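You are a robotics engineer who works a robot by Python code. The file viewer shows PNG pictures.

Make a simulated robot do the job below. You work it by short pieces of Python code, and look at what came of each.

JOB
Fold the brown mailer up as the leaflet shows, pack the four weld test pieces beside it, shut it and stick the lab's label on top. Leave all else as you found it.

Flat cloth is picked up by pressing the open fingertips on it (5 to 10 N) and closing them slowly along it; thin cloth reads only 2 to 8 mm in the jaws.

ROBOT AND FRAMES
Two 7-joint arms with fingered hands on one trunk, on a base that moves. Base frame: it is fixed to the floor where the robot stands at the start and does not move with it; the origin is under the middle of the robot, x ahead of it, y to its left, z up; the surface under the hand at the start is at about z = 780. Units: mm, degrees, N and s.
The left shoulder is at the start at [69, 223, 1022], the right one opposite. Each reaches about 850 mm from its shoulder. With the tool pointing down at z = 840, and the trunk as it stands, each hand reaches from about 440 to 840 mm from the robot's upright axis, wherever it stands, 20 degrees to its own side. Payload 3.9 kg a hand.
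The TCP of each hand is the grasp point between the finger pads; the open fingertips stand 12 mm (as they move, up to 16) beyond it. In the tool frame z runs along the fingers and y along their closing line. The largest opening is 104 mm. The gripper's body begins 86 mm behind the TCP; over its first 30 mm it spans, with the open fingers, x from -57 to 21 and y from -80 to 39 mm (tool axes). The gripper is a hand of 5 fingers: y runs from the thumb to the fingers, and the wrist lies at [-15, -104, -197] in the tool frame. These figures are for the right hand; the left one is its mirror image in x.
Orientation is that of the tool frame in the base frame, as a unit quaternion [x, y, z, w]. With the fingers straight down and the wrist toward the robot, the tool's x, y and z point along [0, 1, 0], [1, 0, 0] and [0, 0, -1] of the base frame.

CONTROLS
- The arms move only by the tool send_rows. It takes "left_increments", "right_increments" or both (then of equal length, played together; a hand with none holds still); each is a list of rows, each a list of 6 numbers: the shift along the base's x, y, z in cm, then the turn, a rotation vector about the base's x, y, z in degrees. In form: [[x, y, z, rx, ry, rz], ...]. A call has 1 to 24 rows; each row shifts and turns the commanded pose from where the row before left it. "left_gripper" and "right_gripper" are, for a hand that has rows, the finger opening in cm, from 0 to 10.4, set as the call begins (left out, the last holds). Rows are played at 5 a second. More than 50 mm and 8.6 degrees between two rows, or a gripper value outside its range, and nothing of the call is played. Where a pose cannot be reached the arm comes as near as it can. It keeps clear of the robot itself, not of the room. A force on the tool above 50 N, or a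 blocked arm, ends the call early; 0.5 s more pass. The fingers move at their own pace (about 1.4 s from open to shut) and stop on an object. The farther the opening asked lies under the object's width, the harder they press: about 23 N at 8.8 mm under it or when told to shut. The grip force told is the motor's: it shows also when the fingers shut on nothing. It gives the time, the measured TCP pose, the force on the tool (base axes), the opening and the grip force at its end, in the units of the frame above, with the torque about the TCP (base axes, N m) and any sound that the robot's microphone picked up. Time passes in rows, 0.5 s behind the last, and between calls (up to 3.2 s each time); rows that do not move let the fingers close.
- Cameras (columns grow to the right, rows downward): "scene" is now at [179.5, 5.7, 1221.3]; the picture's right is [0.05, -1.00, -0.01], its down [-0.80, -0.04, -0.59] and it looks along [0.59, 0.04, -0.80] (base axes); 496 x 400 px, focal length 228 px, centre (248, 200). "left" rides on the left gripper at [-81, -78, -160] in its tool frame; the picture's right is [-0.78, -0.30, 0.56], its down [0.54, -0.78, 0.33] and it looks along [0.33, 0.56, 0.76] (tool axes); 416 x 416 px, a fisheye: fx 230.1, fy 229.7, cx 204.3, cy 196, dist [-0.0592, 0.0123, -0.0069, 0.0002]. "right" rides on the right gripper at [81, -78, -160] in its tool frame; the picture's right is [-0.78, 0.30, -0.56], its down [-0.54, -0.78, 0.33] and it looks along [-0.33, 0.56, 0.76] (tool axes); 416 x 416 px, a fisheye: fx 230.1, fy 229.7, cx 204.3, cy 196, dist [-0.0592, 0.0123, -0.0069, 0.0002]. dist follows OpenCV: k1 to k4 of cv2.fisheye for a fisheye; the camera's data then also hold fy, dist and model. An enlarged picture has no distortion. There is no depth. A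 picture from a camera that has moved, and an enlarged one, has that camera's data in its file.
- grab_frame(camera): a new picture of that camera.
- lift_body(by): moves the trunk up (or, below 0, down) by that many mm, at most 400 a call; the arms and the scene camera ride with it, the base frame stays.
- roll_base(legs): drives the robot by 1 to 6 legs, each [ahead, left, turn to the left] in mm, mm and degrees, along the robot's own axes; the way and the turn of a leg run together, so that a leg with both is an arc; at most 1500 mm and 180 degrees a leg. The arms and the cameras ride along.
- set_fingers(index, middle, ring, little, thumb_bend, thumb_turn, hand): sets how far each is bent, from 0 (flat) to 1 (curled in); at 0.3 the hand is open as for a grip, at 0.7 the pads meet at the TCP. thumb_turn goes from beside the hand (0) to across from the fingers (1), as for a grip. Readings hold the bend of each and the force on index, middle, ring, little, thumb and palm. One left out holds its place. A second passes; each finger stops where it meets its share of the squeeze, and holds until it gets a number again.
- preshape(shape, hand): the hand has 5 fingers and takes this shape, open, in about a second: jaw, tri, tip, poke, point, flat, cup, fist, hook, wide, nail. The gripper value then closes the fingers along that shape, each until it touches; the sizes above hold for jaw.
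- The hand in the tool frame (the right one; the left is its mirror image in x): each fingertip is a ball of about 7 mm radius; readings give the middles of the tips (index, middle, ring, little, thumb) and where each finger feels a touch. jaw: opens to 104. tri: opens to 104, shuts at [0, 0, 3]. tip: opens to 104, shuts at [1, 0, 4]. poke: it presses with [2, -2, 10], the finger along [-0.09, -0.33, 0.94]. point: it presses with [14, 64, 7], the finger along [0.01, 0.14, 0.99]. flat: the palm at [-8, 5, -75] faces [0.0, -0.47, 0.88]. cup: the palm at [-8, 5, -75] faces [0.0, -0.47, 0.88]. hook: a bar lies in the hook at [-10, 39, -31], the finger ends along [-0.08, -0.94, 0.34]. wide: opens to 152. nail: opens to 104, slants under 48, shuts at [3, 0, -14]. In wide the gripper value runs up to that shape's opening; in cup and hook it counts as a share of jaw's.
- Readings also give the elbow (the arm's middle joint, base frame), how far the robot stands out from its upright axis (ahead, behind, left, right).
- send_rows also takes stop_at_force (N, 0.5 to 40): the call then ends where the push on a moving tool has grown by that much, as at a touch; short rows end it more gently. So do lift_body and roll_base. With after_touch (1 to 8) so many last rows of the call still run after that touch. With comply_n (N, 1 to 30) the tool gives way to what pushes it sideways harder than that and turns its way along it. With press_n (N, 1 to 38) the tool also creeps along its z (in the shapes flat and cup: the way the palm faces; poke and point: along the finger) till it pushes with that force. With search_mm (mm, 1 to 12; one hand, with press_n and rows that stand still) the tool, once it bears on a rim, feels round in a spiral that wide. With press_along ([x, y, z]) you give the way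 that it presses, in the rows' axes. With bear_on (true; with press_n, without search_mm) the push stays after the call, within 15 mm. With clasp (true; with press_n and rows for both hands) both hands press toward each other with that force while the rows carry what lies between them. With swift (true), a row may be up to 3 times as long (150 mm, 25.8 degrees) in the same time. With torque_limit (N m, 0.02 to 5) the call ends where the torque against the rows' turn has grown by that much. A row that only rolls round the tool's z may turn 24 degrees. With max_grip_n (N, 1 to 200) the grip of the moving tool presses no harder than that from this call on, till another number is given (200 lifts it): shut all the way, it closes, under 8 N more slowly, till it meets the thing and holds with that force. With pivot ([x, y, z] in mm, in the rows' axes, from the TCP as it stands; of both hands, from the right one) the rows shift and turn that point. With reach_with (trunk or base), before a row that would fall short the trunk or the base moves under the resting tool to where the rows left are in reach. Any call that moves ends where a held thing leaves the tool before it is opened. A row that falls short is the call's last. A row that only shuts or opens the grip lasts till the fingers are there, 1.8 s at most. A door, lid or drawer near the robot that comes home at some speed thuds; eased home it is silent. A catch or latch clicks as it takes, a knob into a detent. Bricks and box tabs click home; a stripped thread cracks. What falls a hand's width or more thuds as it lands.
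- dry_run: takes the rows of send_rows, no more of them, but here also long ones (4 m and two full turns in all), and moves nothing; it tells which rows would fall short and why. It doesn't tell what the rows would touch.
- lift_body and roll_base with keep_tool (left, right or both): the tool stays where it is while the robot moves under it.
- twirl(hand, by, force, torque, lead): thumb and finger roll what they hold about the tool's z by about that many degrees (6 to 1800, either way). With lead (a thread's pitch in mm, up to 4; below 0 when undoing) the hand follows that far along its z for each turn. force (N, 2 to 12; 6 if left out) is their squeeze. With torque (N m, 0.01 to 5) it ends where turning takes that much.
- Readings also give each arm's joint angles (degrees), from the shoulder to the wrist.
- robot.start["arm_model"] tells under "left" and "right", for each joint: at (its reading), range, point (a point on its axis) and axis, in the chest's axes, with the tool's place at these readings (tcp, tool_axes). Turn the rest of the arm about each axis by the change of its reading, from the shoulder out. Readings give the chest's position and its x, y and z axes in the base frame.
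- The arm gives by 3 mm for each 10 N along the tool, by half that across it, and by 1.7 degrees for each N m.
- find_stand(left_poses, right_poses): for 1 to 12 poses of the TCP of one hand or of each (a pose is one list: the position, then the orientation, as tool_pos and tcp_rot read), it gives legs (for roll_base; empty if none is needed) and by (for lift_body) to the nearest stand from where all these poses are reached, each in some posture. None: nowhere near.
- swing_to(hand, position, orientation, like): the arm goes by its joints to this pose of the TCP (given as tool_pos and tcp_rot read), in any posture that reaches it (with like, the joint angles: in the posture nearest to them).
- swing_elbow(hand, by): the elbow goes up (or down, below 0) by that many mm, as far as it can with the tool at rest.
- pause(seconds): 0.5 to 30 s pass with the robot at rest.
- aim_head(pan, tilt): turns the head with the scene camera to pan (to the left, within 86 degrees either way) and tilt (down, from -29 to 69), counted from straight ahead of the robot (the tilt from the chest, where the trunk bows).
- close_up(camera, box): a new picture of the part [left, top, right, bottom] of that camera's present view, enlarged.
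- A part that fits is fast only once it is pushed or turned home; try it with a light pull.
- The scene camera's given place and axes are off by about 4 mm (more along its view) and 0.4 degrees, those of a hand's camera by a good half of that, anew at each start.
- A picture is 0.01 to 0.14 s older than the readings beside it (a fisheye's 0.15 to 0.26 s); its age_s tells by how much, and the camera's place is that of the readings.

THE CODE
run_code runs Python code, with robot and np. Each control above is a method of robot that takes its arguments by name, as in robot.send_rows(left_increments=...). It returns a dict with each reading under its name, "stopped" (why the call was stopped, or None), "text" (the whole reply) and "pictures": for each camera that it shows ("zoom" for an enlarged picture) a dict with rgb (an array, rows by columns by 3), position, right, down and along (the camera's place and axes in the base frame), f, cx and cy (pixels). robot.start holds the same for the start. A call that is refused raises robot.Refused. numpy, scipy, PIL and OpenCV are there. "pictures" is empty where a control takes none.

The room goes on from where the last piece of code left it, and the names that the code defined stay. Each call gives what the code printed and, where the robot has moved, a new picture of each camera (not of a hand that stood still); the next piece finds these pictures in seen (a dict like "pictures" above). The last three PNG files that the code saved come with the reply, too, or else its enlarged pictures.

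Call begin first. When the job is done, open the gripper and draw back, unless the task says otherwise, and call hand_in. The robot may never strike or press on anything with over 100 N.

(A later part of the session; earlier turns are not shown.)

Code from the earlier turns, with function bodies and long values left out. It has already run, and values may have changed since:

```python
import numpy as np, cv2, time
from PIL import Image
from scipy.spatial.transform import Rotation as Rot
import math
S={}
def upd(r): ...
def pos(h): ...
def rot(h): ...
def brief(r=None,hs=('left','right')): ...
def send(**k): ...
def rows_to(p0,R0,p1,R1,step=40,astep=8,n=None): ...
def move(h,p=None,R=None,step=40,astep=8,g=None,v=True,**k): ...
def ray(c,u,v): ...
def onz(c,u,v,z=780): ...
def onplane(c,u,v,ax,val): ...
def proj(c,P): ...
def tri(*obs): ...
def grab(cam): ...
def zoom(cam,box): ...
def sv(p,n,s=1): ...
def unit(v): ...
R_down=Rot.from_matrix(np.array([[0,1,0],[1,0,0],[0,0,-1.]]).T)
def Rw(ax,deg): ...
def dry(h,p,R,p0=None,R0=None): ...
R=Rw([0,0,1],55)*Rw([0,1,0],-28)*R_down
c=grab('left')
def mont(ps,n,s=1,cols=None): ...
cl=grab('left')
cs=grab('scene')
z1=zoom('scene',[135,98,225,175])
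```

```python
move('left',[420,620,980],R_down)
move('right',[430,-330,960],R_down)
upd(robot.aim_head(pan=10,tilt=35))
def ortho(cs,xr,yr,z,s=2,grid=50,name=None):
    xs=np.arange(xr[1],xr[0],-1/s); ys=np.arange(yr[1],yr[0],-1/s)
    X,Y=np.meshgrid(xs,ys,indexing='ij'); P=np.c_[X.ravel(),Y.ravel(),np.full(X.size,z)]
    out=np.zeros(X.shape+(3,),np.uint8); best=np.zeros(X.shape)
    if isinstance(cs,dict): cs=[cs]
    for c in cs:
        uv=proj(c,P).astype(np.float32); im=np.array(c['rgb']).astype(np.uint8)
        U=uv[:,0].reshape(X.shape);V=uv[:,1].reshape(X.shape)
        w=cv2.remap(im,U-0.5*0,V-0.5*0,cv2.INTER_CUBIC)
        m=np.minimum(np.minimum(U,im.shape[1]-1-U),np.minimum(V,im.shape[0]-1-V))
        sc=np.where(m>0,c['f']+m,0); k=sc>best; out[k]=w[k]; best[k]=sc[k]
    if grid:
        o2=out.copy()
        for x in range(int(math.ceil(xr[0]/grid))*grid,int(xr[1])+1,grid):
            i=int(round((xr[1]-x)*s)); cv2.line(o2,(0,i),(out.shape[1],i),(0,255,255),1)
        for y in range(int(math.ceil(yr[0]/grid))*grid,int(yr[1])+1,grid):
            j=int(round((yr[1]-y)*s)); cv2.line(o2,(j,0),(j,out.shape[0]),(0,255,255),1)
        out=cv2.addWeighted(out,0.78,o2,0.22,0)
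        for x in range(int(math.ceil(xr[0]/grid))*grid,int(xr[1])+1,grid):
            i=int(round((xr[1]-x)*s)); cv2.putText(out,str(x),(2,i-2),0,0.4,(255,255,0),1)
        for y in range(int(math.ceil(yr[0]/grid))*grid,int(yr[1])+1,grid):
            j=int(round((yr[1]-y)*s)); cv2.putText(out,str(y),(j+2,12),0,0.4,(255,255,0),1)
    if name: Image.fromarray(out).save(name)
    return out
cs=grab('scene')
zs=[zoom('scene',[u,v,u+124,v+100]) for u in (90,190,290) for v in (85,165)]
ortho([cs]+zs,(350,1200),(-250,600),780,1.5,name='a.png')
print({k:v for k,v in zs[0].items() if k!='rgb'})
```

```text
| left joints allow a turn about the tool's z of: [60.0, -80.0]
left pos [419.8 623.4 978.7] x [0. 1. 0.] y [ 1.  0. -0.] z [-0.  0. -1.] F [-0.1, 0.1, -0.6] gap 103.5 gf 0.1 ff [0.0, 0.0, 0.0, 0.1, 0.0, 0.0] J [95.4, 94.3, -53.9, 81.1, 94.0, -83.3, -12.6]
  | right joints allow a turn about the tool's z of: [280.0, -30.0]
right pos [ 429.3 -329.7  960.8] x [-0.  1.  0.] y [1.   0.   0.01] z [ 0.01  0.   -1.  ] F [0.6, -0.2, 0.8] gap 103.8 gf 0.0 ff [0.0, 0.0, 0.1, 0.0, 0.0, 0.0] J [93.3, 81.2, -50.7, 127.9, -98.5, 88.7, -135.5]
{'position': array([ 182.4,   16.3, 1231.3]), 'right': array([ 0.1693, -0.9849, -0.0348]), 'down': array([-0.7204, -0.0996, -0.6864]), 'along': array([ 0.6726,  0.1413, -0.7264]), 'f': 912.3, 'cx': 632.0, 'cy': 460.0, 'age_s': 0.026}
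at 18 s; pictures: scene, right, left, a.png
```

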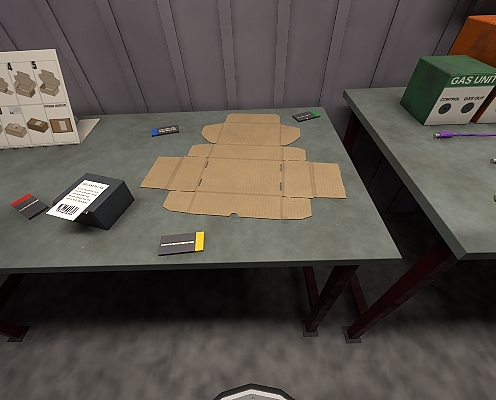

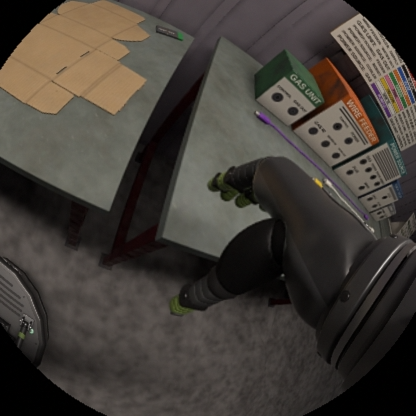

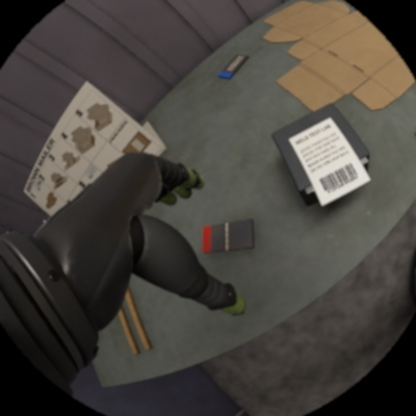

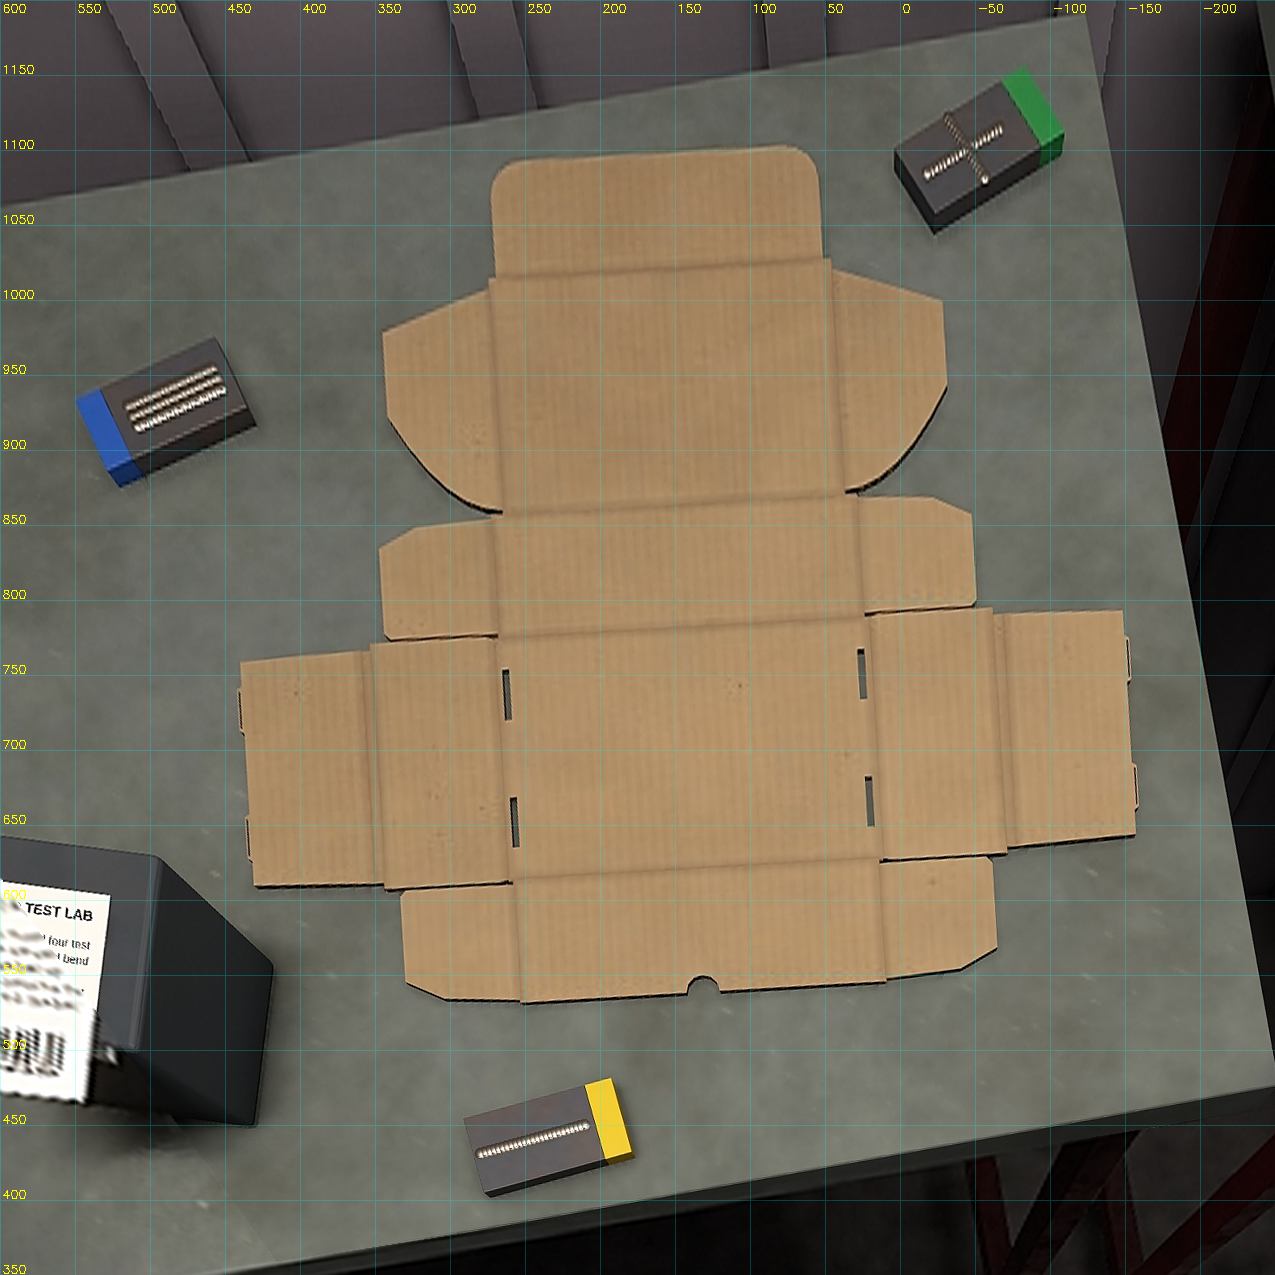

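```python
move('left',[400,520,1000],R_down,v=False)
r=upd(robot.roll_base(legs=[[40,130,0]])); brief(r); print(S['robot x, y, heading'],S['stands out'])
Rs=Rw([0,0,1],90)*R_down
move('right',[560,60,930],Rs)
upd(robot.aim_head(pan=0,tilt=30))
ims=[]
def shot(h='right',w=110):
    c=grab('scene'); u,v=proj(c,pos(h)+rot(h).apply([0,-10,-55]))[0]
    return zoom('scene',[u-w*.62,v-w*.5,u+w*.62,v+w*.5])
for sh,g in (('jaw',10.4),('jaw',0),('nail',4.5),('nail',1.0),('poke',None),('point',None)):
    upd(robot.preshape(shape=sh,hand='right'))
    if g is not None: send(right_increments=[[0]*6]*6,right_gripper=g)
    print(sh,g,S['right_fingertips'],S['right_bend'],S['right_finger_gap'])
    ims.append(shot())
mont(ims,'a.png',1,3)
```

```text
left pos [440.2 647.6 997.2] x [ 0.  1. -0.] y [1. 0. 0.] z [ 0. -0. -1.] F [0.3, 0.7, 0.1] gap 103.5 gf 0.1 ff [0.0, 0.0, 0.0, 0.1, 0.0, 0.1] J [101.5, 98.1, -56.7, 103.6, 93.8, -85.0, 6.8]
right pos [ 467.3 -200.   960.8] x [-0.  1.  0.] y [1. 0. 0.] z [ 0.  0. -1.] F [0.6, 0.1, 0.1] gap 103.8 gf 0.1 ff [0.0, 0.0, 0.0, 0.0, 0.0, 0.0] J [93.5, 81.2, -50.7, 128.0, -98.6, 89.0, -135.4]
[39.8, 130.8, 0.1] [504.0, 432.0, 607.0, 614.0]
  | right hand out of reach, approached as far as the arm can: row 7 (row 7: joint 7 at its end (1 is at the shoulder); short by 11.0 mm and 4.0 degrees)
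  | right joints allow a turn about the tool's z of: [360.0, 0.0]
right pos [516.9 -60.7 943.6] x [-0.75  0.66 -0.  ] y [ 0.66  0.75 -0.  ] z [-0. -0. -1.] F [-0.3, 0.3, -0.9] gap 103.8 gf 0.1 ff [0.1, 0.1, 0.1, 0.1, 0.1, 0.1] J [87.9, 55.9, -48.4, 114.7, -89.7, 83.8, -172.4]
jaw 10.4 [[6.8, 58.4, 2.3], [-11.5, 58.1, 3.9], [-27.2, 59.7, -0.6], [-42.9, 56.8, -18.4], [-0.1, -59.2, 2.3]] [0.3, 0.3, 0.3, 0.3, 0.3, 0.97] 103.8
jaw 0 [[6.2, 2.7, 4.0], [-12.1, 0.9, 2.7], [-27.7, 4.1, 0.1], [-43.4, 6.1, -11.9], [-1.9, 1.1, 0.2]] [0.7, 0.72, 0.71, 0.71, 0.75, 1.0] 0.0
nail 4.5 [[0.9, 29.2, -14.2], [-9.0, -3.3, -47.0], [-25.5, -6.8, -54.9], [-37.3, -8.7, -62.1], [0.7, -31.0, -15.3]] [0.62, 0.93, 0.95, 0.96, 0.4, 1.0] 45.1
nail 1.0 [[3.1, 12.1, -12.9], [-9.0, -3.3, -47.0], [-25.5, -6.8, -54.9], [-36.4, -7.9, -62.1], [2.6, -14.0, -14.7]] [0.74, 0.93, 0.95, 0.96, 0.5, 1.0] 10.5
poke None [[1.6, 4.5, 4.4], [-10.6, -3.4, -41.9], [-25.1, -6.5, -51.3], [-37.3, -8.3, -56.7], [12.1, 1.0, -36.2]] [0.69, 0.9, 0.92, 0.93, 1.0, 0.91] 0.0
point None [[14.2, 62.0, 0.8], [-9.9, -7.3, -51.4], [-24.3, -9.7, -59.6], [-37.4, -9.8, -60.9], [19.0, 33.0, -26.8]] [0.26, 0.96, 0.98, 0.96, 1.0, 0.57] 0.0
at 44 s; pictures: scene, right, left, a.png
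```

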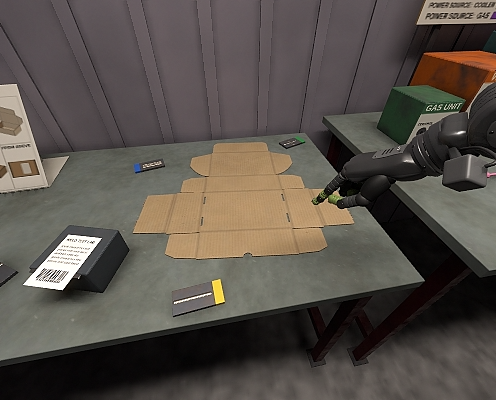

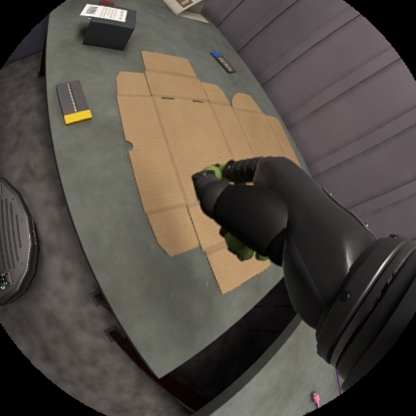

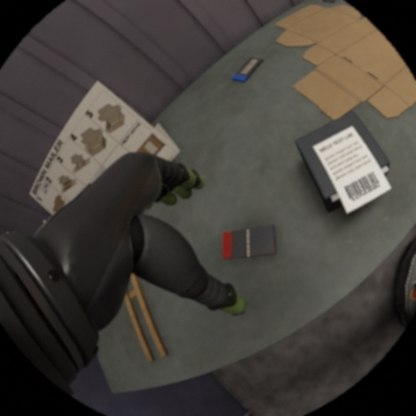

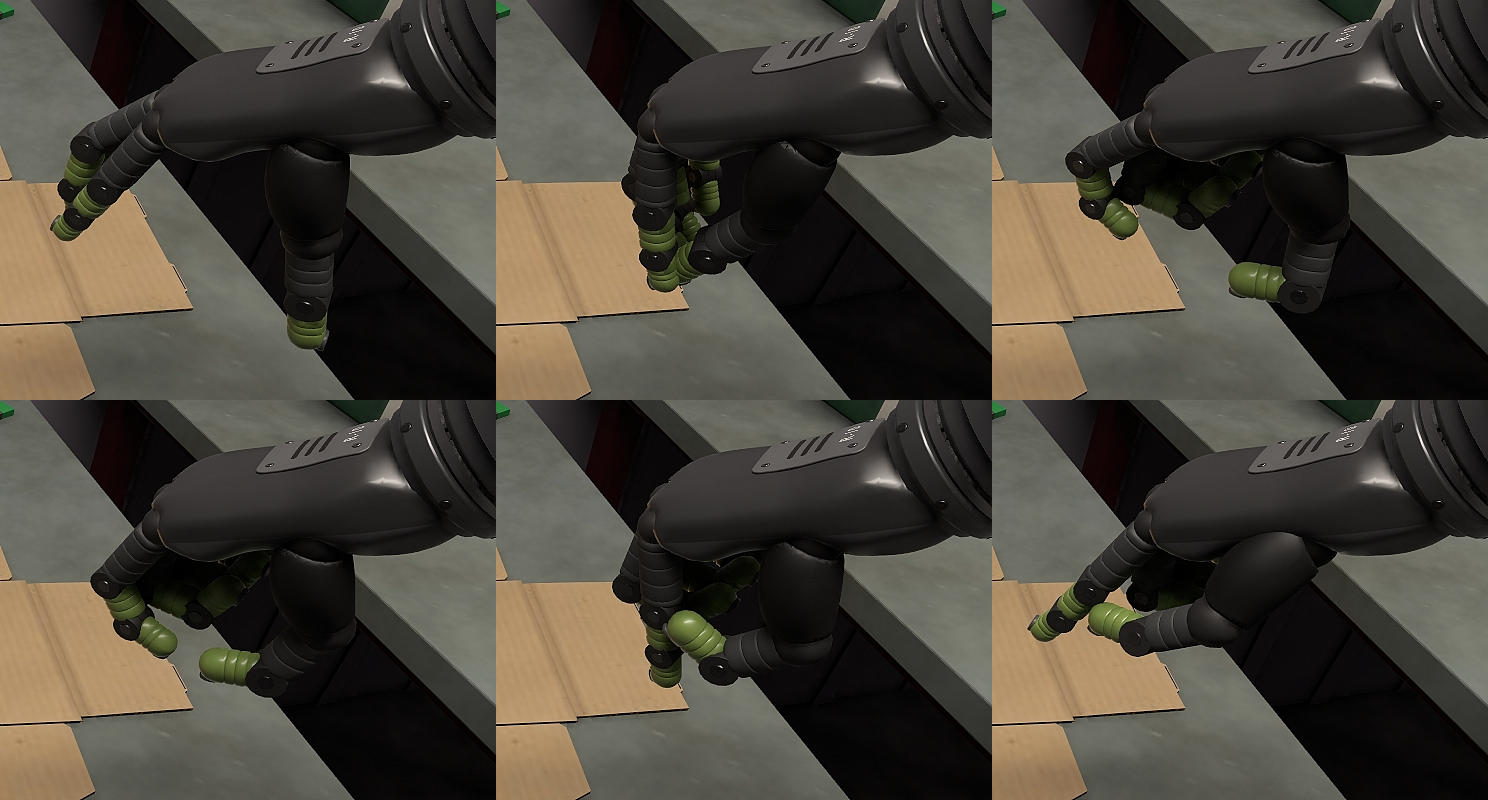

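```python
from scipy.optimize import least_squares
AM=robot.start['arm_model']
def chest():
    return np.array(S['chest position'],float), np.array(S['chest axes'],float).T
def rodr(a,t):
    K=np.array([[0,-a[2],a[1]],[a[2],0,-a[0]],[-a[1],a[0],0]]); return np.eye(3)+np.sin(t)*K+(1-np.cos(t))*K@K
def fk(h,q,ch=None,pts=False):
    m=AM[h]; Rm=np.eye(3); t=np.zeros(3); P=[]
    for i in range(7):
        a=unit(m['axis'][i]); p=np.array(m['point'][i]); P.append(Rm@p+t)
        Ri=rodr(a,np.radians(q[i]-m['at'][i]))
        t=t+Rm@(p-Ri@p); Rm=Rm@Ri
    cp,cR=ch or chest()
    tp=cp+cR@(Rm@np.array(m['tcp'])+t); tR=cR@Rm@np.array(m['tool_axes']).T
    if pts: return tp,tR,np.array([cp+cR@p for p in P])
    return tp,tR
for h in('left','right'):
    p,Rm=fk(h,S[h+'_joint angles']); print(p.round(1),pos(h),Rm.round(2).T)
def ik(h,p,R,q0=None,ch=None,w=0.03,margin=4):
    rg=np.array(AM[h]['range']); q0=np.array(S[h+'_joint angles'] if q0 is None else q0,float)
    lo=rg[:,0]+margin;hi=rg[:,1]-margin; Rt=R.as_matrix()
    def f(q):
        tp,tR=fk(h,q,ch); return np.r_[tp-p,Rot.from_matrix(tR@Rt.T).as_rotvec()*300,w*(q-q0)]
    s=least_squares(f,np.clip(q0,lo+.1,hi-.1),bounds=(lo,hi))
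    return s.x.round(1),round(float(np.linalg.norm(s.fun[:6])),1)
print(ik('right',pos('right'),rot('right'),[88,56,-48,114,90,-84,8]))
print(ik('right',[520,-100,850],R_down,[88,56,-48,114,90,-84,8]))
print(ik('left',[520,360,850],R_down))
print(S['chest position'],S['chest axes'])
```

```text
[438.6 644.6 999.7] [440.3 647.3 998.6] [[-0.    1.    0.  ]
 [ 1.    0.    0.01]
 [ 0.01  0.   -1.  ]]
[515.1 -63.3 946.6] [516.8 -60.8 943.7] [[-0.75  0.66 -0.  ]
 [ 0.66  0.75  0.  ]
 [ 0.   -0.   -1.  ]]
(array([ 87.6,  55.4, -48.5, 114.5,  89.7, -83.8,   7.7]), 0.0)
(array([ 74.6,  58.2, -52.8, 128.7,  54.1, -91.5,  59.2]), 0.0)
(array([ 86.4,  63.1, -67. , 128.6,  57.4, -84.4,  62.4]), 0.0)
[70.2, 127.1, 1030.4] [[0.9786, -0.0003, -0.2057], [0.0001, 1.0, -0.0009], [0.2057, 0.0009, 0.9786]]
at 44 s; pictures: none, as the robot has not moved
```

```python
upd(robot.preshape(shape='jaw',hand='right'))
move('right',[520,-100,1020],Rw([0,0,1],40)*R_down)
q,e=ik('right',pos('right'),rot('right'),[88,56,-48,114,90,-84,8]);print(q,e)
r=upd(robot.swing_to(hand='right',position=list(pos('right')),orientation=list(rot('right').as_quat()),like=list(q))); brief(r)
```

```text
| right joints allow a turn about the tool's z of: [180.0, 0.0]
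right pos [ 518.4 -101.5 1020.9] x [-0.64  0.77  0.  ] y [0.77 0.64 0.01] z [ 0.01  0.01 -1.  ] F [-0.4, 0.6, 0.3] gap 96.9 gf 0.2 ff [0.0, 0.0, 0.0, 0.1, 0.0, 0.1] J [97.3, 56.6, -45.0, 108.8, -86.8, 93.0, -167.7]
[ 97.4  56.4 -45.5 108.7  93.1 -92.9  12.4] 0.0
left pos [440.3 647.2 998.5] x [0. 1. 0.] y [1. 0. 0.] z [ 0.  0. -1.] F [0.5, -0.4, 0.3] gap 103.5 gf 0.1 ff [0.0, 0.0, 0.0, 0.0, 0.0, 0.0] J [101.4, 98.1, -56.7, 103.7, 93.8, -84.9, 6.9]
right pos [ 517.9 -101.9 1020.9] x [-0.64  0.77  0.  ] y [0.77 0.64 0.01] z [ 0.01  0.01 -1.  ] F [-0.5, -0.3, -0.5] gap 96.9 gf 0.0 ff [0.0, 0.1, 0.0, 0.0, 0.0, 0.0] J [100.3, 58.4, -49.5, 108.9, 95.0, -90.4, 11.9]
at 52 s; pictures: scene, right
```

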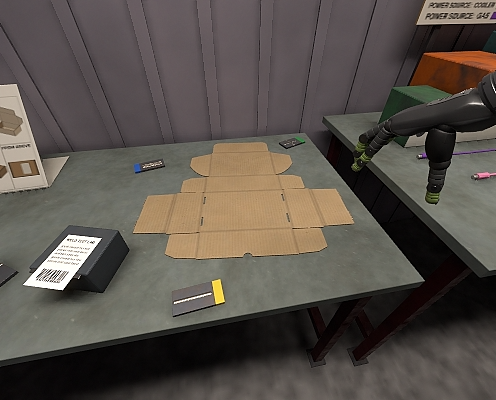

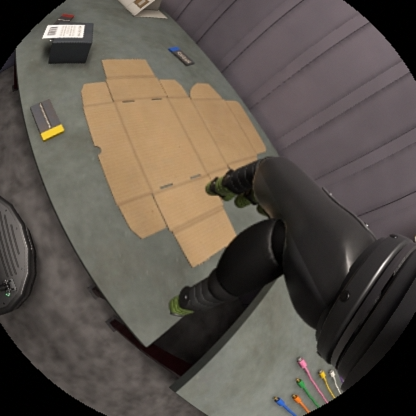

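```python
Rs=Rw([0,1,0],25)*Rw([0,0,1],85)*R_down
print(ik('right',[520,110,1030],Rs))
move('right',[520,110,1030],Rs)
upd(robot.aim_head(pan=-5,tilt=15))
def toolview(h,cs,xval=0,yr=(-150,130),zr=(-210,30),s=2.5):
    Rm=rot(h).as_matrix(); ys=np.arange(yr[1],yr[0],-1/s); zs=np.arange(zr[0],zr[1],1/s)
    Z,Y=np.meshgrid(zs,ys,indexing='ij'); P=pos(h)+np.c_[np.full(Z.size,xval),Y.ravel(),Z.ravel()]@Rm.T
    uv=proj(cs,P).astype(np.float32); out=cv2.remap(np.array(cs['rgb']).astype(np.uint8),uv[:,0].reshape(Z.shape),uv[:,1].reshape(Z.shape),cv2.INTER_CUBIC)
    out=np.clip(out.astype(float)**0.7*255**0.3,0,255).astype(np.uint8)
    o2=out.copy()
    for z in range(-200,31,20):
        i=int((z-zr[0])*s); cv2.line(o2,(0,i),(out.shape[1],i),(0,255,255),1)
    for y in range(-140,131,20):
        j=int((yr[1]-y)*s); cv2.line(o2,(j,0),(j,out.shape[0]),(0,255,255),1)
    out=cv2.addWeighted(out,.8,o2,.2,0)
    for z in range(-200,31,20): cv2.putText(out,str(z),(1,int((z-zr[0])*s)),0,.35,(255,255,0),1)
    for y in range(-140,131,20): cv2.putText(out,str(y),(int((yr[1]-y)*s),10),0,.35,(255,255,0),1)
    return out
def shot2(h='right',w=150):
    c=grab('scene'); u,v=proj(c,pos(h)+rot(h).apply([0,-10,-85]))[0]
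    return toolview(h,zoom('scene',[u-w*.62,v-w*.5,u+w*.62,v+w*.5]),5)
ims=[]
for sh,g in (('jaw',10.4),('jaw',1.0),('nail',4.5),('poke',None),('point',None),('flat',None),('hook',None),('wide',15.2)):
    upd(robot.preshape(shape=sh,hand='right'))
    if g is not None: send(right_increments=[[0]*6]*6,right_gripper=g)
    print(sh,g,S['right_fingertips'],S['right_bend'],S['right_finger_gap'])
    ims.append(shot2(w=185))
mont(ims[:4],'a.png',1,2);mont(ims[4:],'b.png',1,2)
```

```text
(array([ 101.7,   15.2,  -51.4,   68.5,  112.9, -103.2,  -11.5]), 0.0)
  | right joints allow a turn about the tool's z of: [150.0, -40.0]
right pos [ 520.   111.7 1029.1] x [-0.9   0.09  0.42] y [ 0.08  1.   -0.04] z [-0.42 -0.   -0.91] F [0.0, 0.5, 0.7] gap 96.9 gf 0.1 ff [0.0, 0.1, 0.0, 0.1, 0.1, 0.0] J [102.2, 16.3, -52.3, 69.6, 114.2, -102.7, -11.2]
jaw 10.4 [[5.9, 53.9, 4.5], [-10.6, 58.4, 3.7], [-26.6, 59.2, 1.4], [-43.2, 54.1, -17.0], [0.0, -60.3, 1.7]] [0.33, 0.3, 0.3, 0.33, 0.34, 0.97] 96.9
jaw 1.0 [[5.3, 11.9, 4.1], [-10.8, 11.7, 4.1], [-27.0, 12.3, 1.4], [-43.7, 15.1, -11.3], [0.1, -12.4, 3.2]] [0.66, 0.66, 0.66, 0.65, 0.67, 1.0] 8.1
nail 4.5 [[1.7, 30.6, -13.9], [-8.5, -4.4, -47.5], [-24.6, -6.1, -54.8], [-35.9, -8.1, -62.2], [1.7, -30.3, -14.6]] [0.62, 0.93, 0.95, 0.96, 0.4, 1.0] 44.4
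poke None [[2.4, 3.6, 4.2], [-8.6, -2.6, -44.0], [-25.1, -7.7, -52.2], [-37.5, -9.6, -57.2], [10.3, 0.6, -39.2]] [0.7, 0.91, 0.93, 0.93, 1.0, 0.94] 0.0
point None [[14.2, 64.3, -0.8], [-10.0, -6.8, -54.3], [-24.8, -10.2, -59.8], [-36.7, -11.0, -60.9], [19.6, 32.7, -26.5]] [0.28, 0.98, 0.98, 0.96, 0.98, 0.56] 0.0
flat None [[12.2, 95.3, -22.7], [-10.7, 97.8, -10.1], [-31.5, 88.7, -15.6], [-54.9, 68.2, -28.9], [41.7, 56.3, -47.0]] [0.01, 0.06, 0.08, 0.13, 0.33, 0.09] 96.0
hook None [[8.2, 34.4, -15.7], [-9.8, 40.1, -7.8], [-29.3, 34.0, -15.1], [-46.9, 26.0, -27.9], [48.5, 49.6, -42.8]] [0.57, 0.48, 0.54, 0.61, 0.77, 0.16] 39.9
wide 15.2 [[5.7, 82.0, -13.6], [-11.2, 83.3, -13.5], [-26.7, 82.6, -17.1], [-44.9, 74.3, -34.3], [0.4, -83.3, -15.1]] [0.14, 0.16, 0.13, 0.02, 0.0, 1.0] 151.9
at 76 s; pictures: scene, right, a.png, b.png
```

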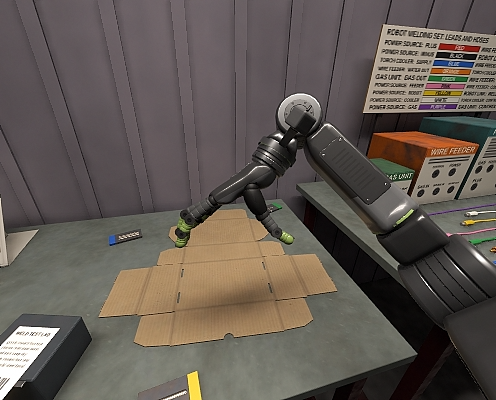

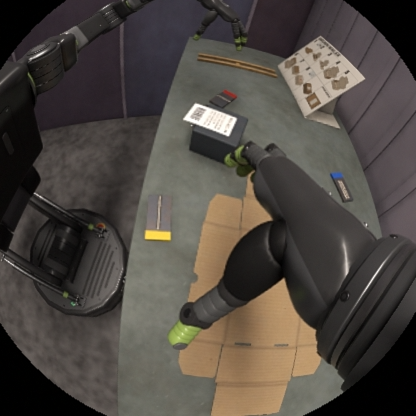

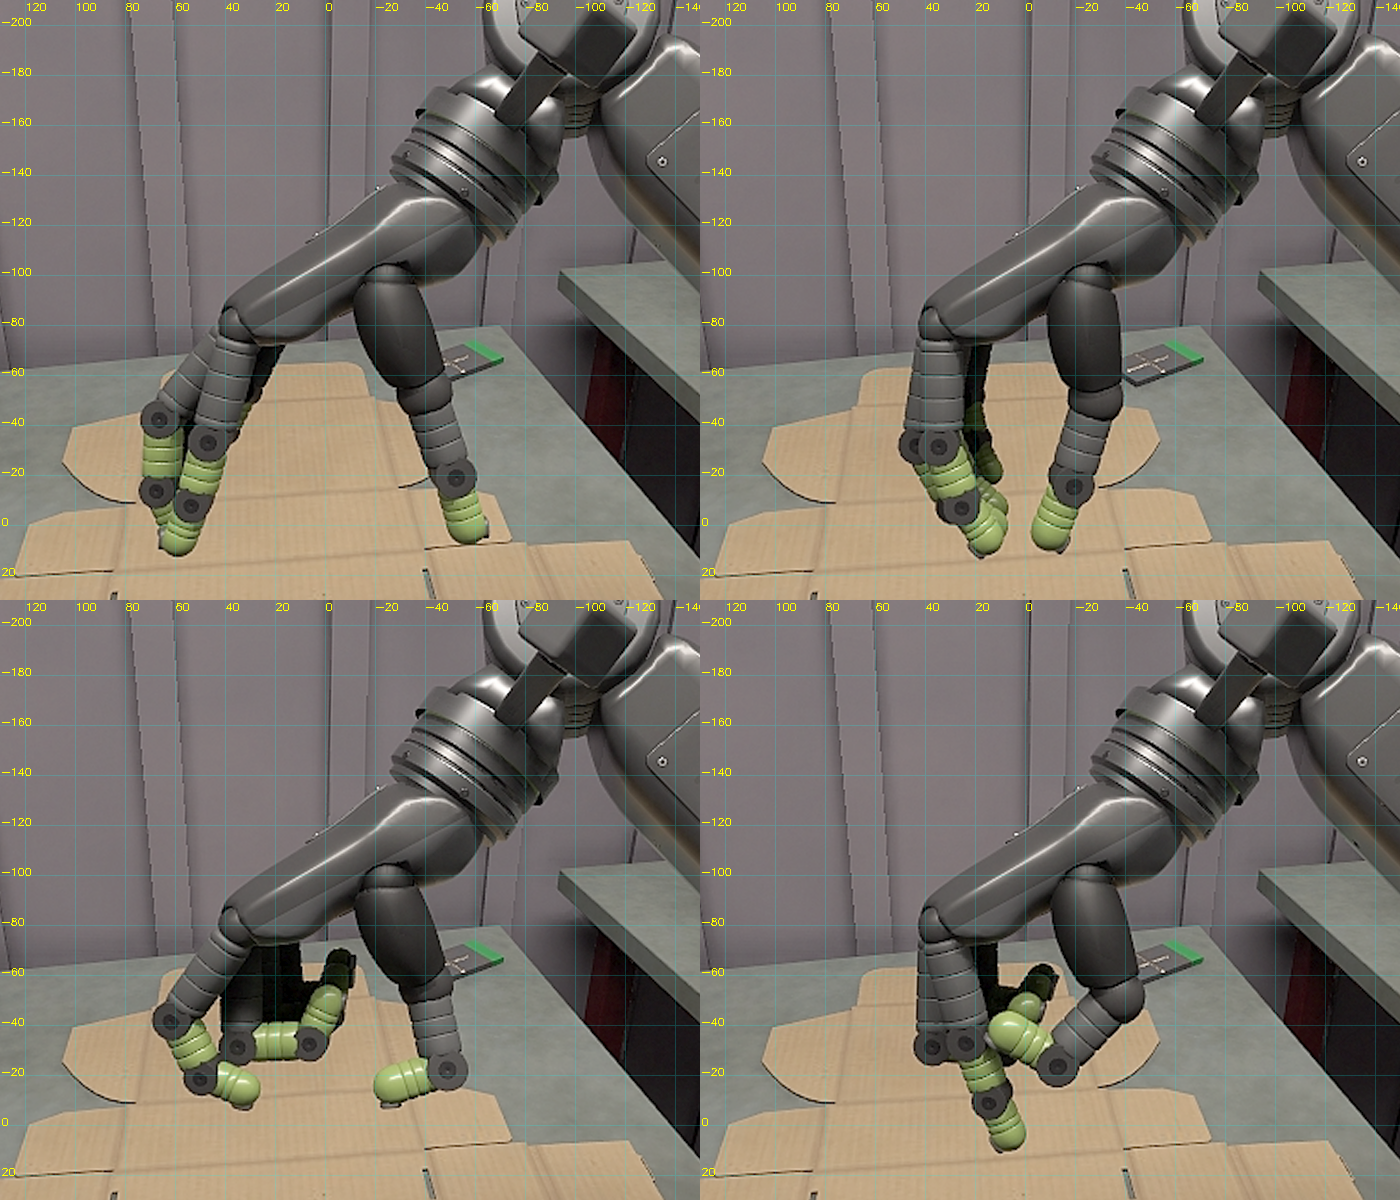

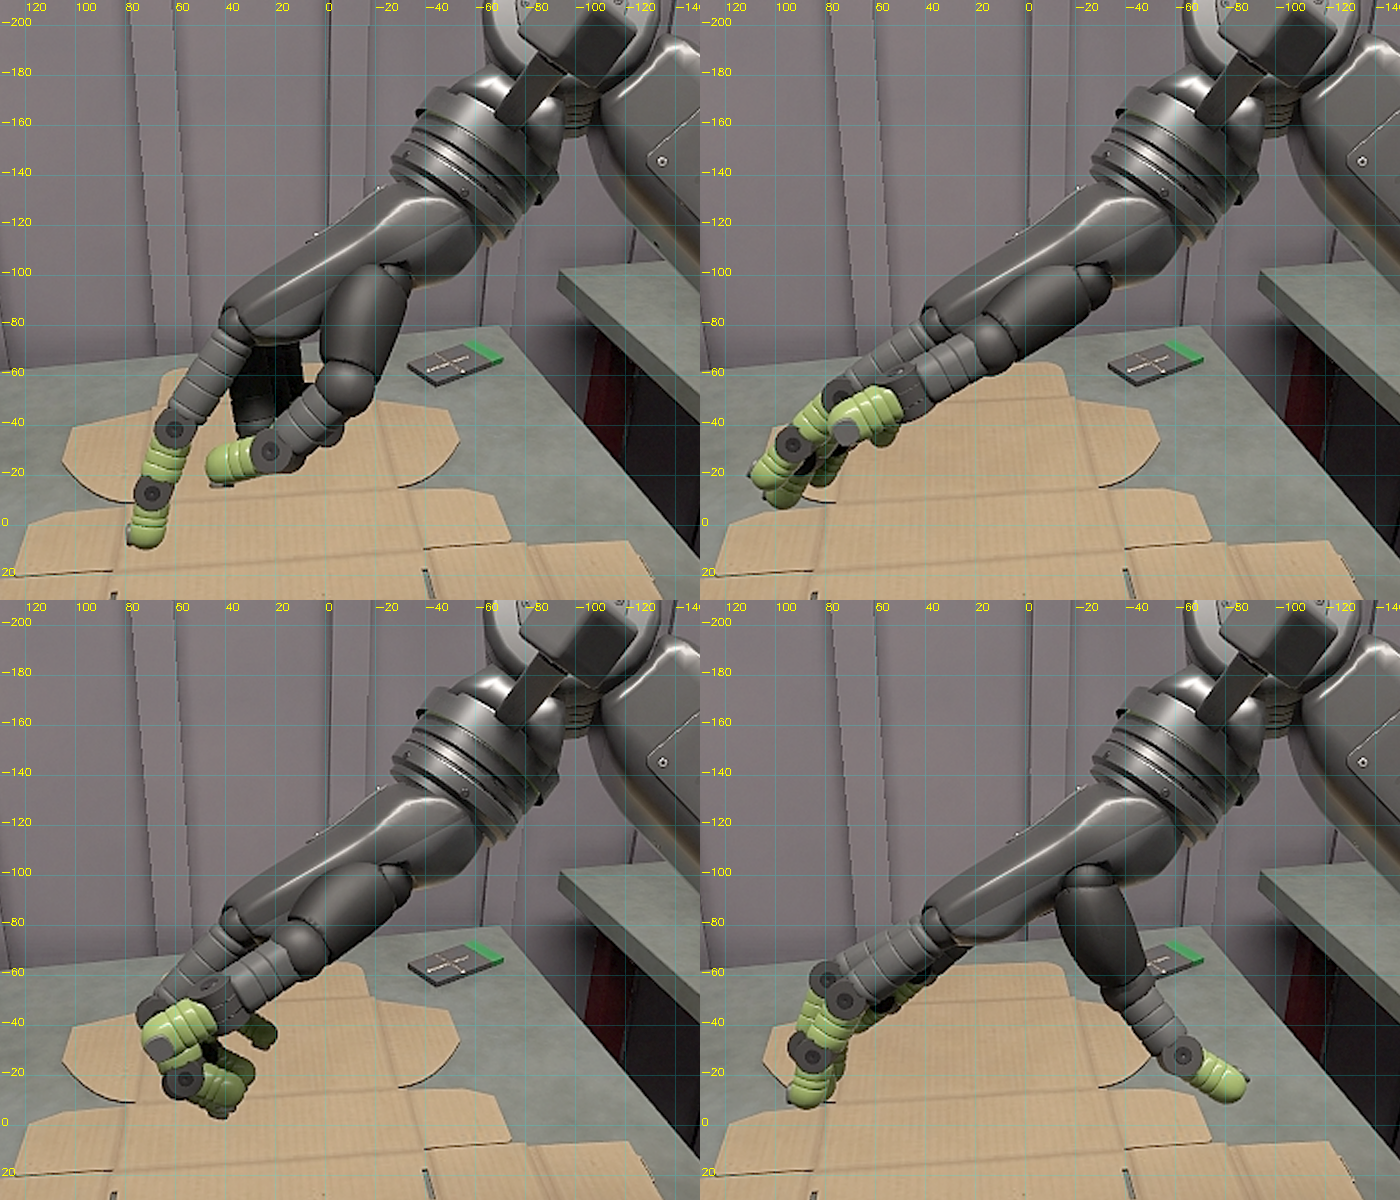

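```python
def Rd(yaw=0,pitch=0,roll=0):
    # pitch>0: fingers tip forward (along tool y); roll about tool y
    return Rw([0,0,1],yaw)*Rw([1,0,0],roll)*Rw([0,1,0],-pitch)*R_down
def tips(h): return pos(h)+rot(h).apply(np.array(S[h+'_fingertips']))
def tipoff(h,i=0): return np.array(S[h+'_fingertips'][i])
def movetip(h,P,R=None,i=0,off=None,**k):
    if R is None: R=rot(h)
    if off is None: off=tipoff(h,i)
    return move(h,np.array(P,float)-R.apply(off),R,**k)
def touch(h,d=(0,0,-1),dist=30,f=2,step=2,**k):
    n=int(math.ceil(dist/step)); 
    while n>0:
        m=min(n,24); r=send(**{h+'_increments':[[float(x) for x in np.r_[unit(d)*step/10,0,0,0]]]*m},stop_at_force=f,**k); n-=m
        if r.get('stopped'): break
    return r
upd(robot.preshape(shape='poke',hand='right'))
move('right',[560,0,950],Rd(45),v=False)
upd(robot.aim_head(pan=0,tilt=35))
movetip('right',[520,20,810],Rd(45))
r=touch('right',dist=40,f=2,step=1.5); brief(r,('right',)); print(tips('right')[0])
print(r['text'])
```

```text
| right joints allow a turn about the tool's z of: [140.0, -190.0]
right pos [519.8  15.5 814.3] x [-0.71  0.71 -0.01] y [0.71 0.71 0.  ] z [ 0.01 -0.   -1.  ] F [0.1, 0.6, -0.6] gap 0.0 gf 0.0 ff [0.0, 0.0, 0.1, 0.0, 0.0, 0.1] J [78.6, 49.4, -64.1, 120.7, 66.8, -69.5, 22.6]
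STOPPED: stopped in row 17 (right hand): the force on the tool changed by as much as was asked; the commanded pose now lies on the row's line, as far along as the tool got
  | right joints allow a turn about the tool's z of: [140.0, -190.0]
  | stopped in row 17 (right hand): the force on the tool changed by as much as was asked; the commanded pose now lies on the row's line, as far along as the tool got
right pos [518.5  14.8 791.6] x [-0.71  0.71 -0.01] y [0.71 0.71 0.  ] z [ 0.01 -0.   -1.  ] F [1.4, 0.4, 1.7] gap 0.0 gf 0.0 ff [0.6, 0.0, 0.0, 0.1, 0.0, 0.0] J [75.7, 49.6, -65.2, 120.5, 63.9, -67.2, 22.4]
[518.23498542  17.19740323 788.59297073]
clock: 85.5
left_tool_pos: [440.3, 647.4, 998.5]
left_tcp_rot: [0.707, 0.707, 0.001, 0.001]
left_force: [0.1, -0.6, 0.6]
left_ft_torque: [0.01, 0.0, 0.0]
left_finger_gap: 103.5
left_gripper_force: 0.0
left_shape: jaw
left_bend: [0.3, 0.3, 0.3, 0.3, 0.3, 0.97]
left_finger forces: [0.1, 0.0, 0.1, 0.0, 0.0, 0.0]
left_fingertips: [[-5.8, 58.8, 2.3], [11.3, 59.2, 3.8], [28.1, 60.2, 0.8], [43.0, 56.6, -18.9], [0.1, -58.9, 1.4]]
left_joint angles: [101.4, 98.1, -56.6, 103.7, 93.8, -85.0, 6.9]
left_elbow: [79.1, 680.1, 1032.1]
right_tool_pos: [518.5, 14.8, 791.6]
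right_tcp_rot: [0.383, 0.924, 0.0, 0.003]
right_force: [1.4, 0.4, 1.7]
right_ft_torque: [0.03, 0.0, 0.0]
right_finger_gap: 0.0
right_gripper_force: 0.0
right_shape: poke
right_bend: [0.71, 0.93, 0.95, 0.96, 1.0, 1.0]
right_finger forces: [0.6, 0.0, 0.0, 0.1, 0.0, 0.0]
right_fingertips: [[1.9, 1.5, 3.0], [-9.3, -3.7, -46.7], [-25.1, -6.9, -55.4], [-36.3, -8.3, -62.6], [5.5, -3.5, -41.4]]
right_touch: [[5.3, 4.0, 10.1], -, -, -, -]
right_joint angles: [75.7, 49.6, -65.2, 120.5, 63.9, -67.2, 22.4]
right_elbow: [313.6, -333.7, 933.1]
right joints allow a turn about the tool's z of: [140.0, -190.0]
trunk travel left (down, up): [-151.0, 241.0]
robot x, y, heading: [39.8, 130.8, 0.1]
stands out: [539.0, 432.0, 607.0, 532.0]
chest position: [70.8, 129.5, 1031.0]
chest axes: [[0.9786, -0.0003, -0.2059], [0.0001, 1.0, -0.0012], [0.2059, 0.0012, 0.9786]]
head pan, tilt: [0.0, 35.1]
stopped in row 17 (right hand): the force on the tool changed by as much as was asked; the commanded pose now lies on the row's line, as far along as the tool got
at 86 s; pictures: scene, right
```

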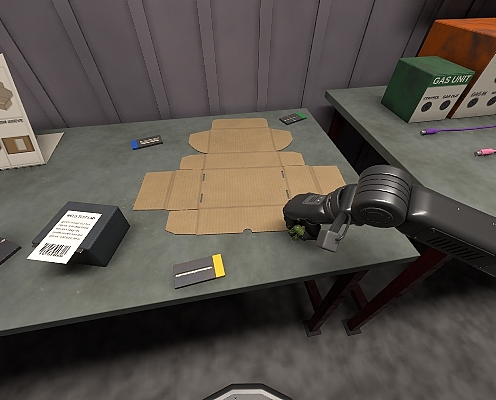

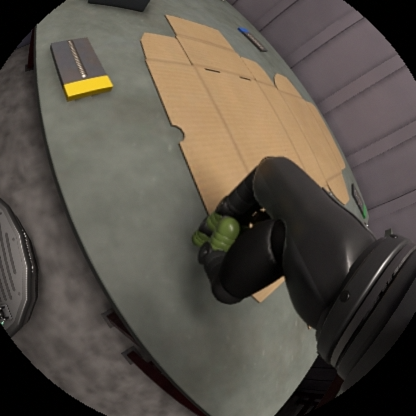

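```python
def touchpts(h):
    t=S.get(h+'_touch'); 
    if not t: return None
    return [None if not isinstance(a,(list,tuple,np.ndarray)) else (pos(h)+rot(h).apply(a)).round(1) for a in t]
print(S['right_touch'])
mont([zoom('right',[150,110,220,180]),zoom('right',[165,170,235,240])],'a.png',1.7)
def upd(r):
    for h in('left','right'): S.pop(h+'_touch',None)
    for k,v in r.items():
        if k not in('pictures','text'): S[k]=v
    return r
def brief(r=None,hs=('left','right')):
    if r is not None:
        for l in r['text'].split('\n'):
            if not any(l.startswith(p) for p in ('left_','right_','trunk travel','robot x','stands out','chest ','head pan','clock','left joints','right joints')): print('  |',l[:260])
    for h in hs:
        print(h,'pos',pos(h).round(1),'tip',tips(h)[0].round(1),'F',S[h+'_force'],'gap',S[h+'_finger_gap'],'ff',S[h+'_finger forces'], 'J',np.round(S[h+'_joint angles']).astype(int).tolist(), 'touch',touchpts(h))
for P in ([590,40],[520,60],[590,80]):
    move('right',pos('right')+[0,0,10],v=False)
    movetip('right',P+[797],Rd(45),v=False)
    r=touch('right',dist=16,f=3,step=0.7); upd(robot.pause(seconds=0.5)); brief(None,('right',))
move('right',pos('right')+[0,0,30],v=False)
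```

```text
[[5.3, 4.0, 10.1], None, None, None, None]
right pos [593.2  37.  794.2] tip [592.4  39.5 791.3] F [0.2, -0.9, 2.0] gap 0.0 ff [2.5, 0.1, 0.1, 0.1, 0.2, 0.0] J [79, 39, -65, 103, 66, -67, 14] touch [array([592. ,  43.5, 783. ]), None, None, None, None]
right pos [520.3  57.2 791.8] tip [517.4  58.1 790.7] F [-0.1, 0.5, 0.1] gap 0.0 ff [0.0, 0.0, 0.0, 0.0, 0.0, 0.0] J [76, 42, -66, 118, 60, -71, 27] touch None
right pos [593.7  80.1 794. ] tip [592.3  82.6 791.2] F [-1.7, -1.2, 4.0] gap 0.0 ff [3.4, 0.1, 0.1, 0.0, 0.0, 0.0] J [79, 33, -65, 101, 62, -69, 18] touch [array([593.2,  86.8, 782.9]), None, None, None, None]
at 103 s; pictures: scene, right, a.png
```

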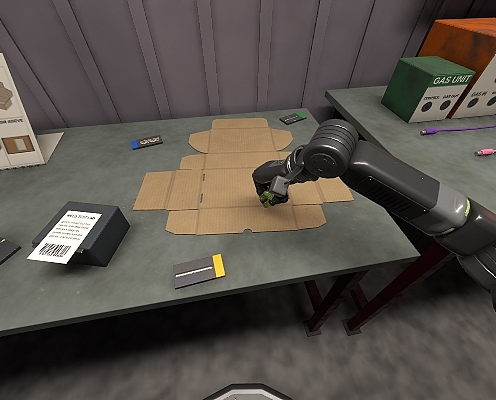

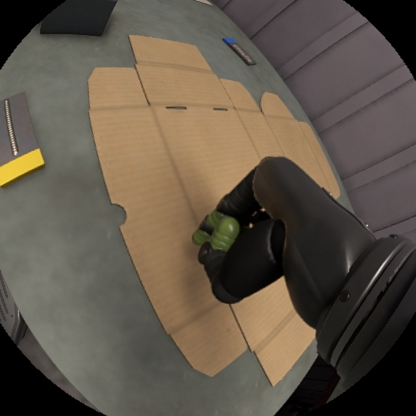

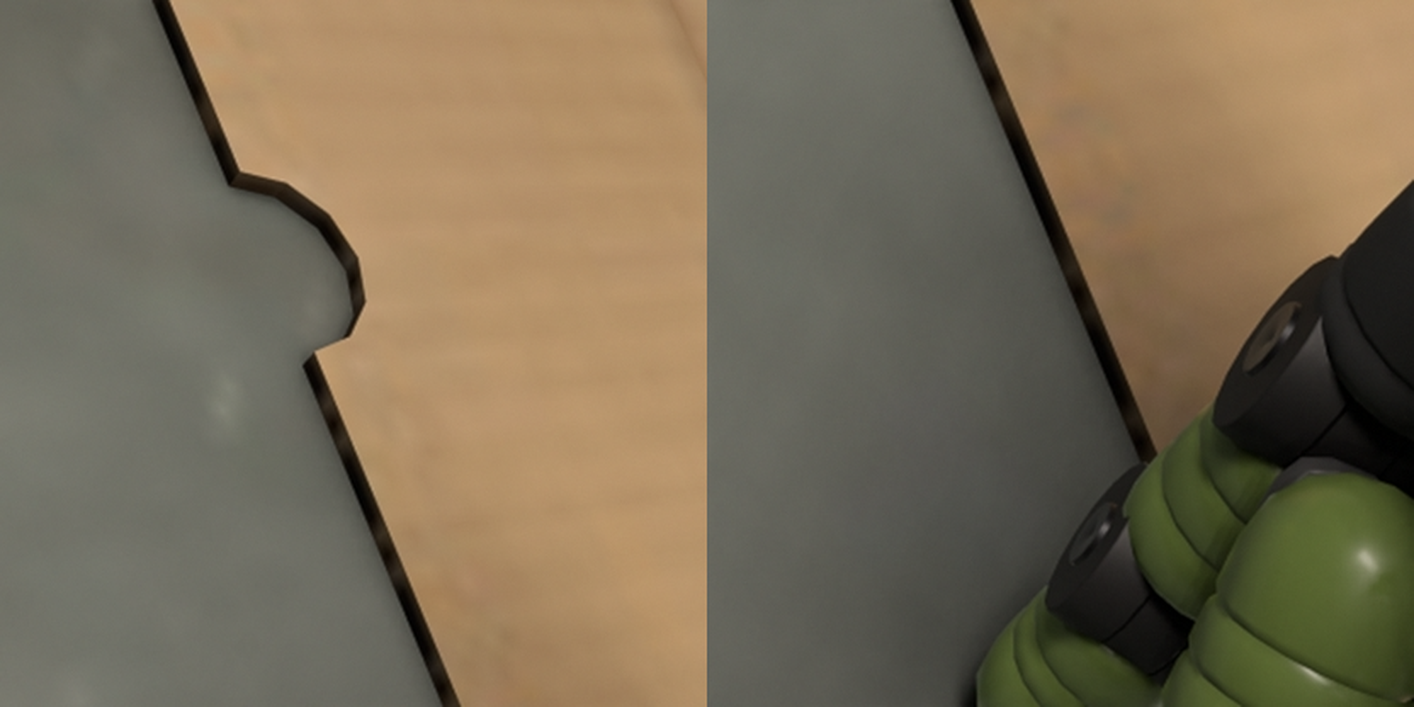

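```python
move('right',[520,-150,930],Rd(45),v=False)
def mosaic(xr,yr,z,nx=3,ny=3):
    cs=grab('scene'); out=[cs]
    for x0,x1 in zip(np.linspace(*xr,nx+1)[:-1],np.linspace(*xr,nx+1)[1:]):
        for y0,y1 in zip(np.linspace(*yr,ny+1)[:-1],np.linspace(*yr,ny+1)[1:]):
            uv=proj(cs,[[a,b,z] for a in(x0,x1) for b in(y0,y1)]); lo=uv.min(0)-3;hi=uv.max(0)+3
            lo=np.maximum(lo,0);hi=np.minimum(hi,[495,399])
            if (hi-lo).min()>4: out.append(zoom('scene',[*lo,*hi]))
    return out
M=mosaic((520,1120),(-180,460),783.3,3,4)
ortho(M,(510,820),(130,460),783.3,3.5,10*2,'a.png');ortho(M,(510,820),(-180,150),783.3,3.5,20,'b.png');ortho(M,(760,1120),(-80,370),783.3,3,20,'c.png');
```

```text
at 105 s; pictures: scene, right, a.png, b.png, c.png
```

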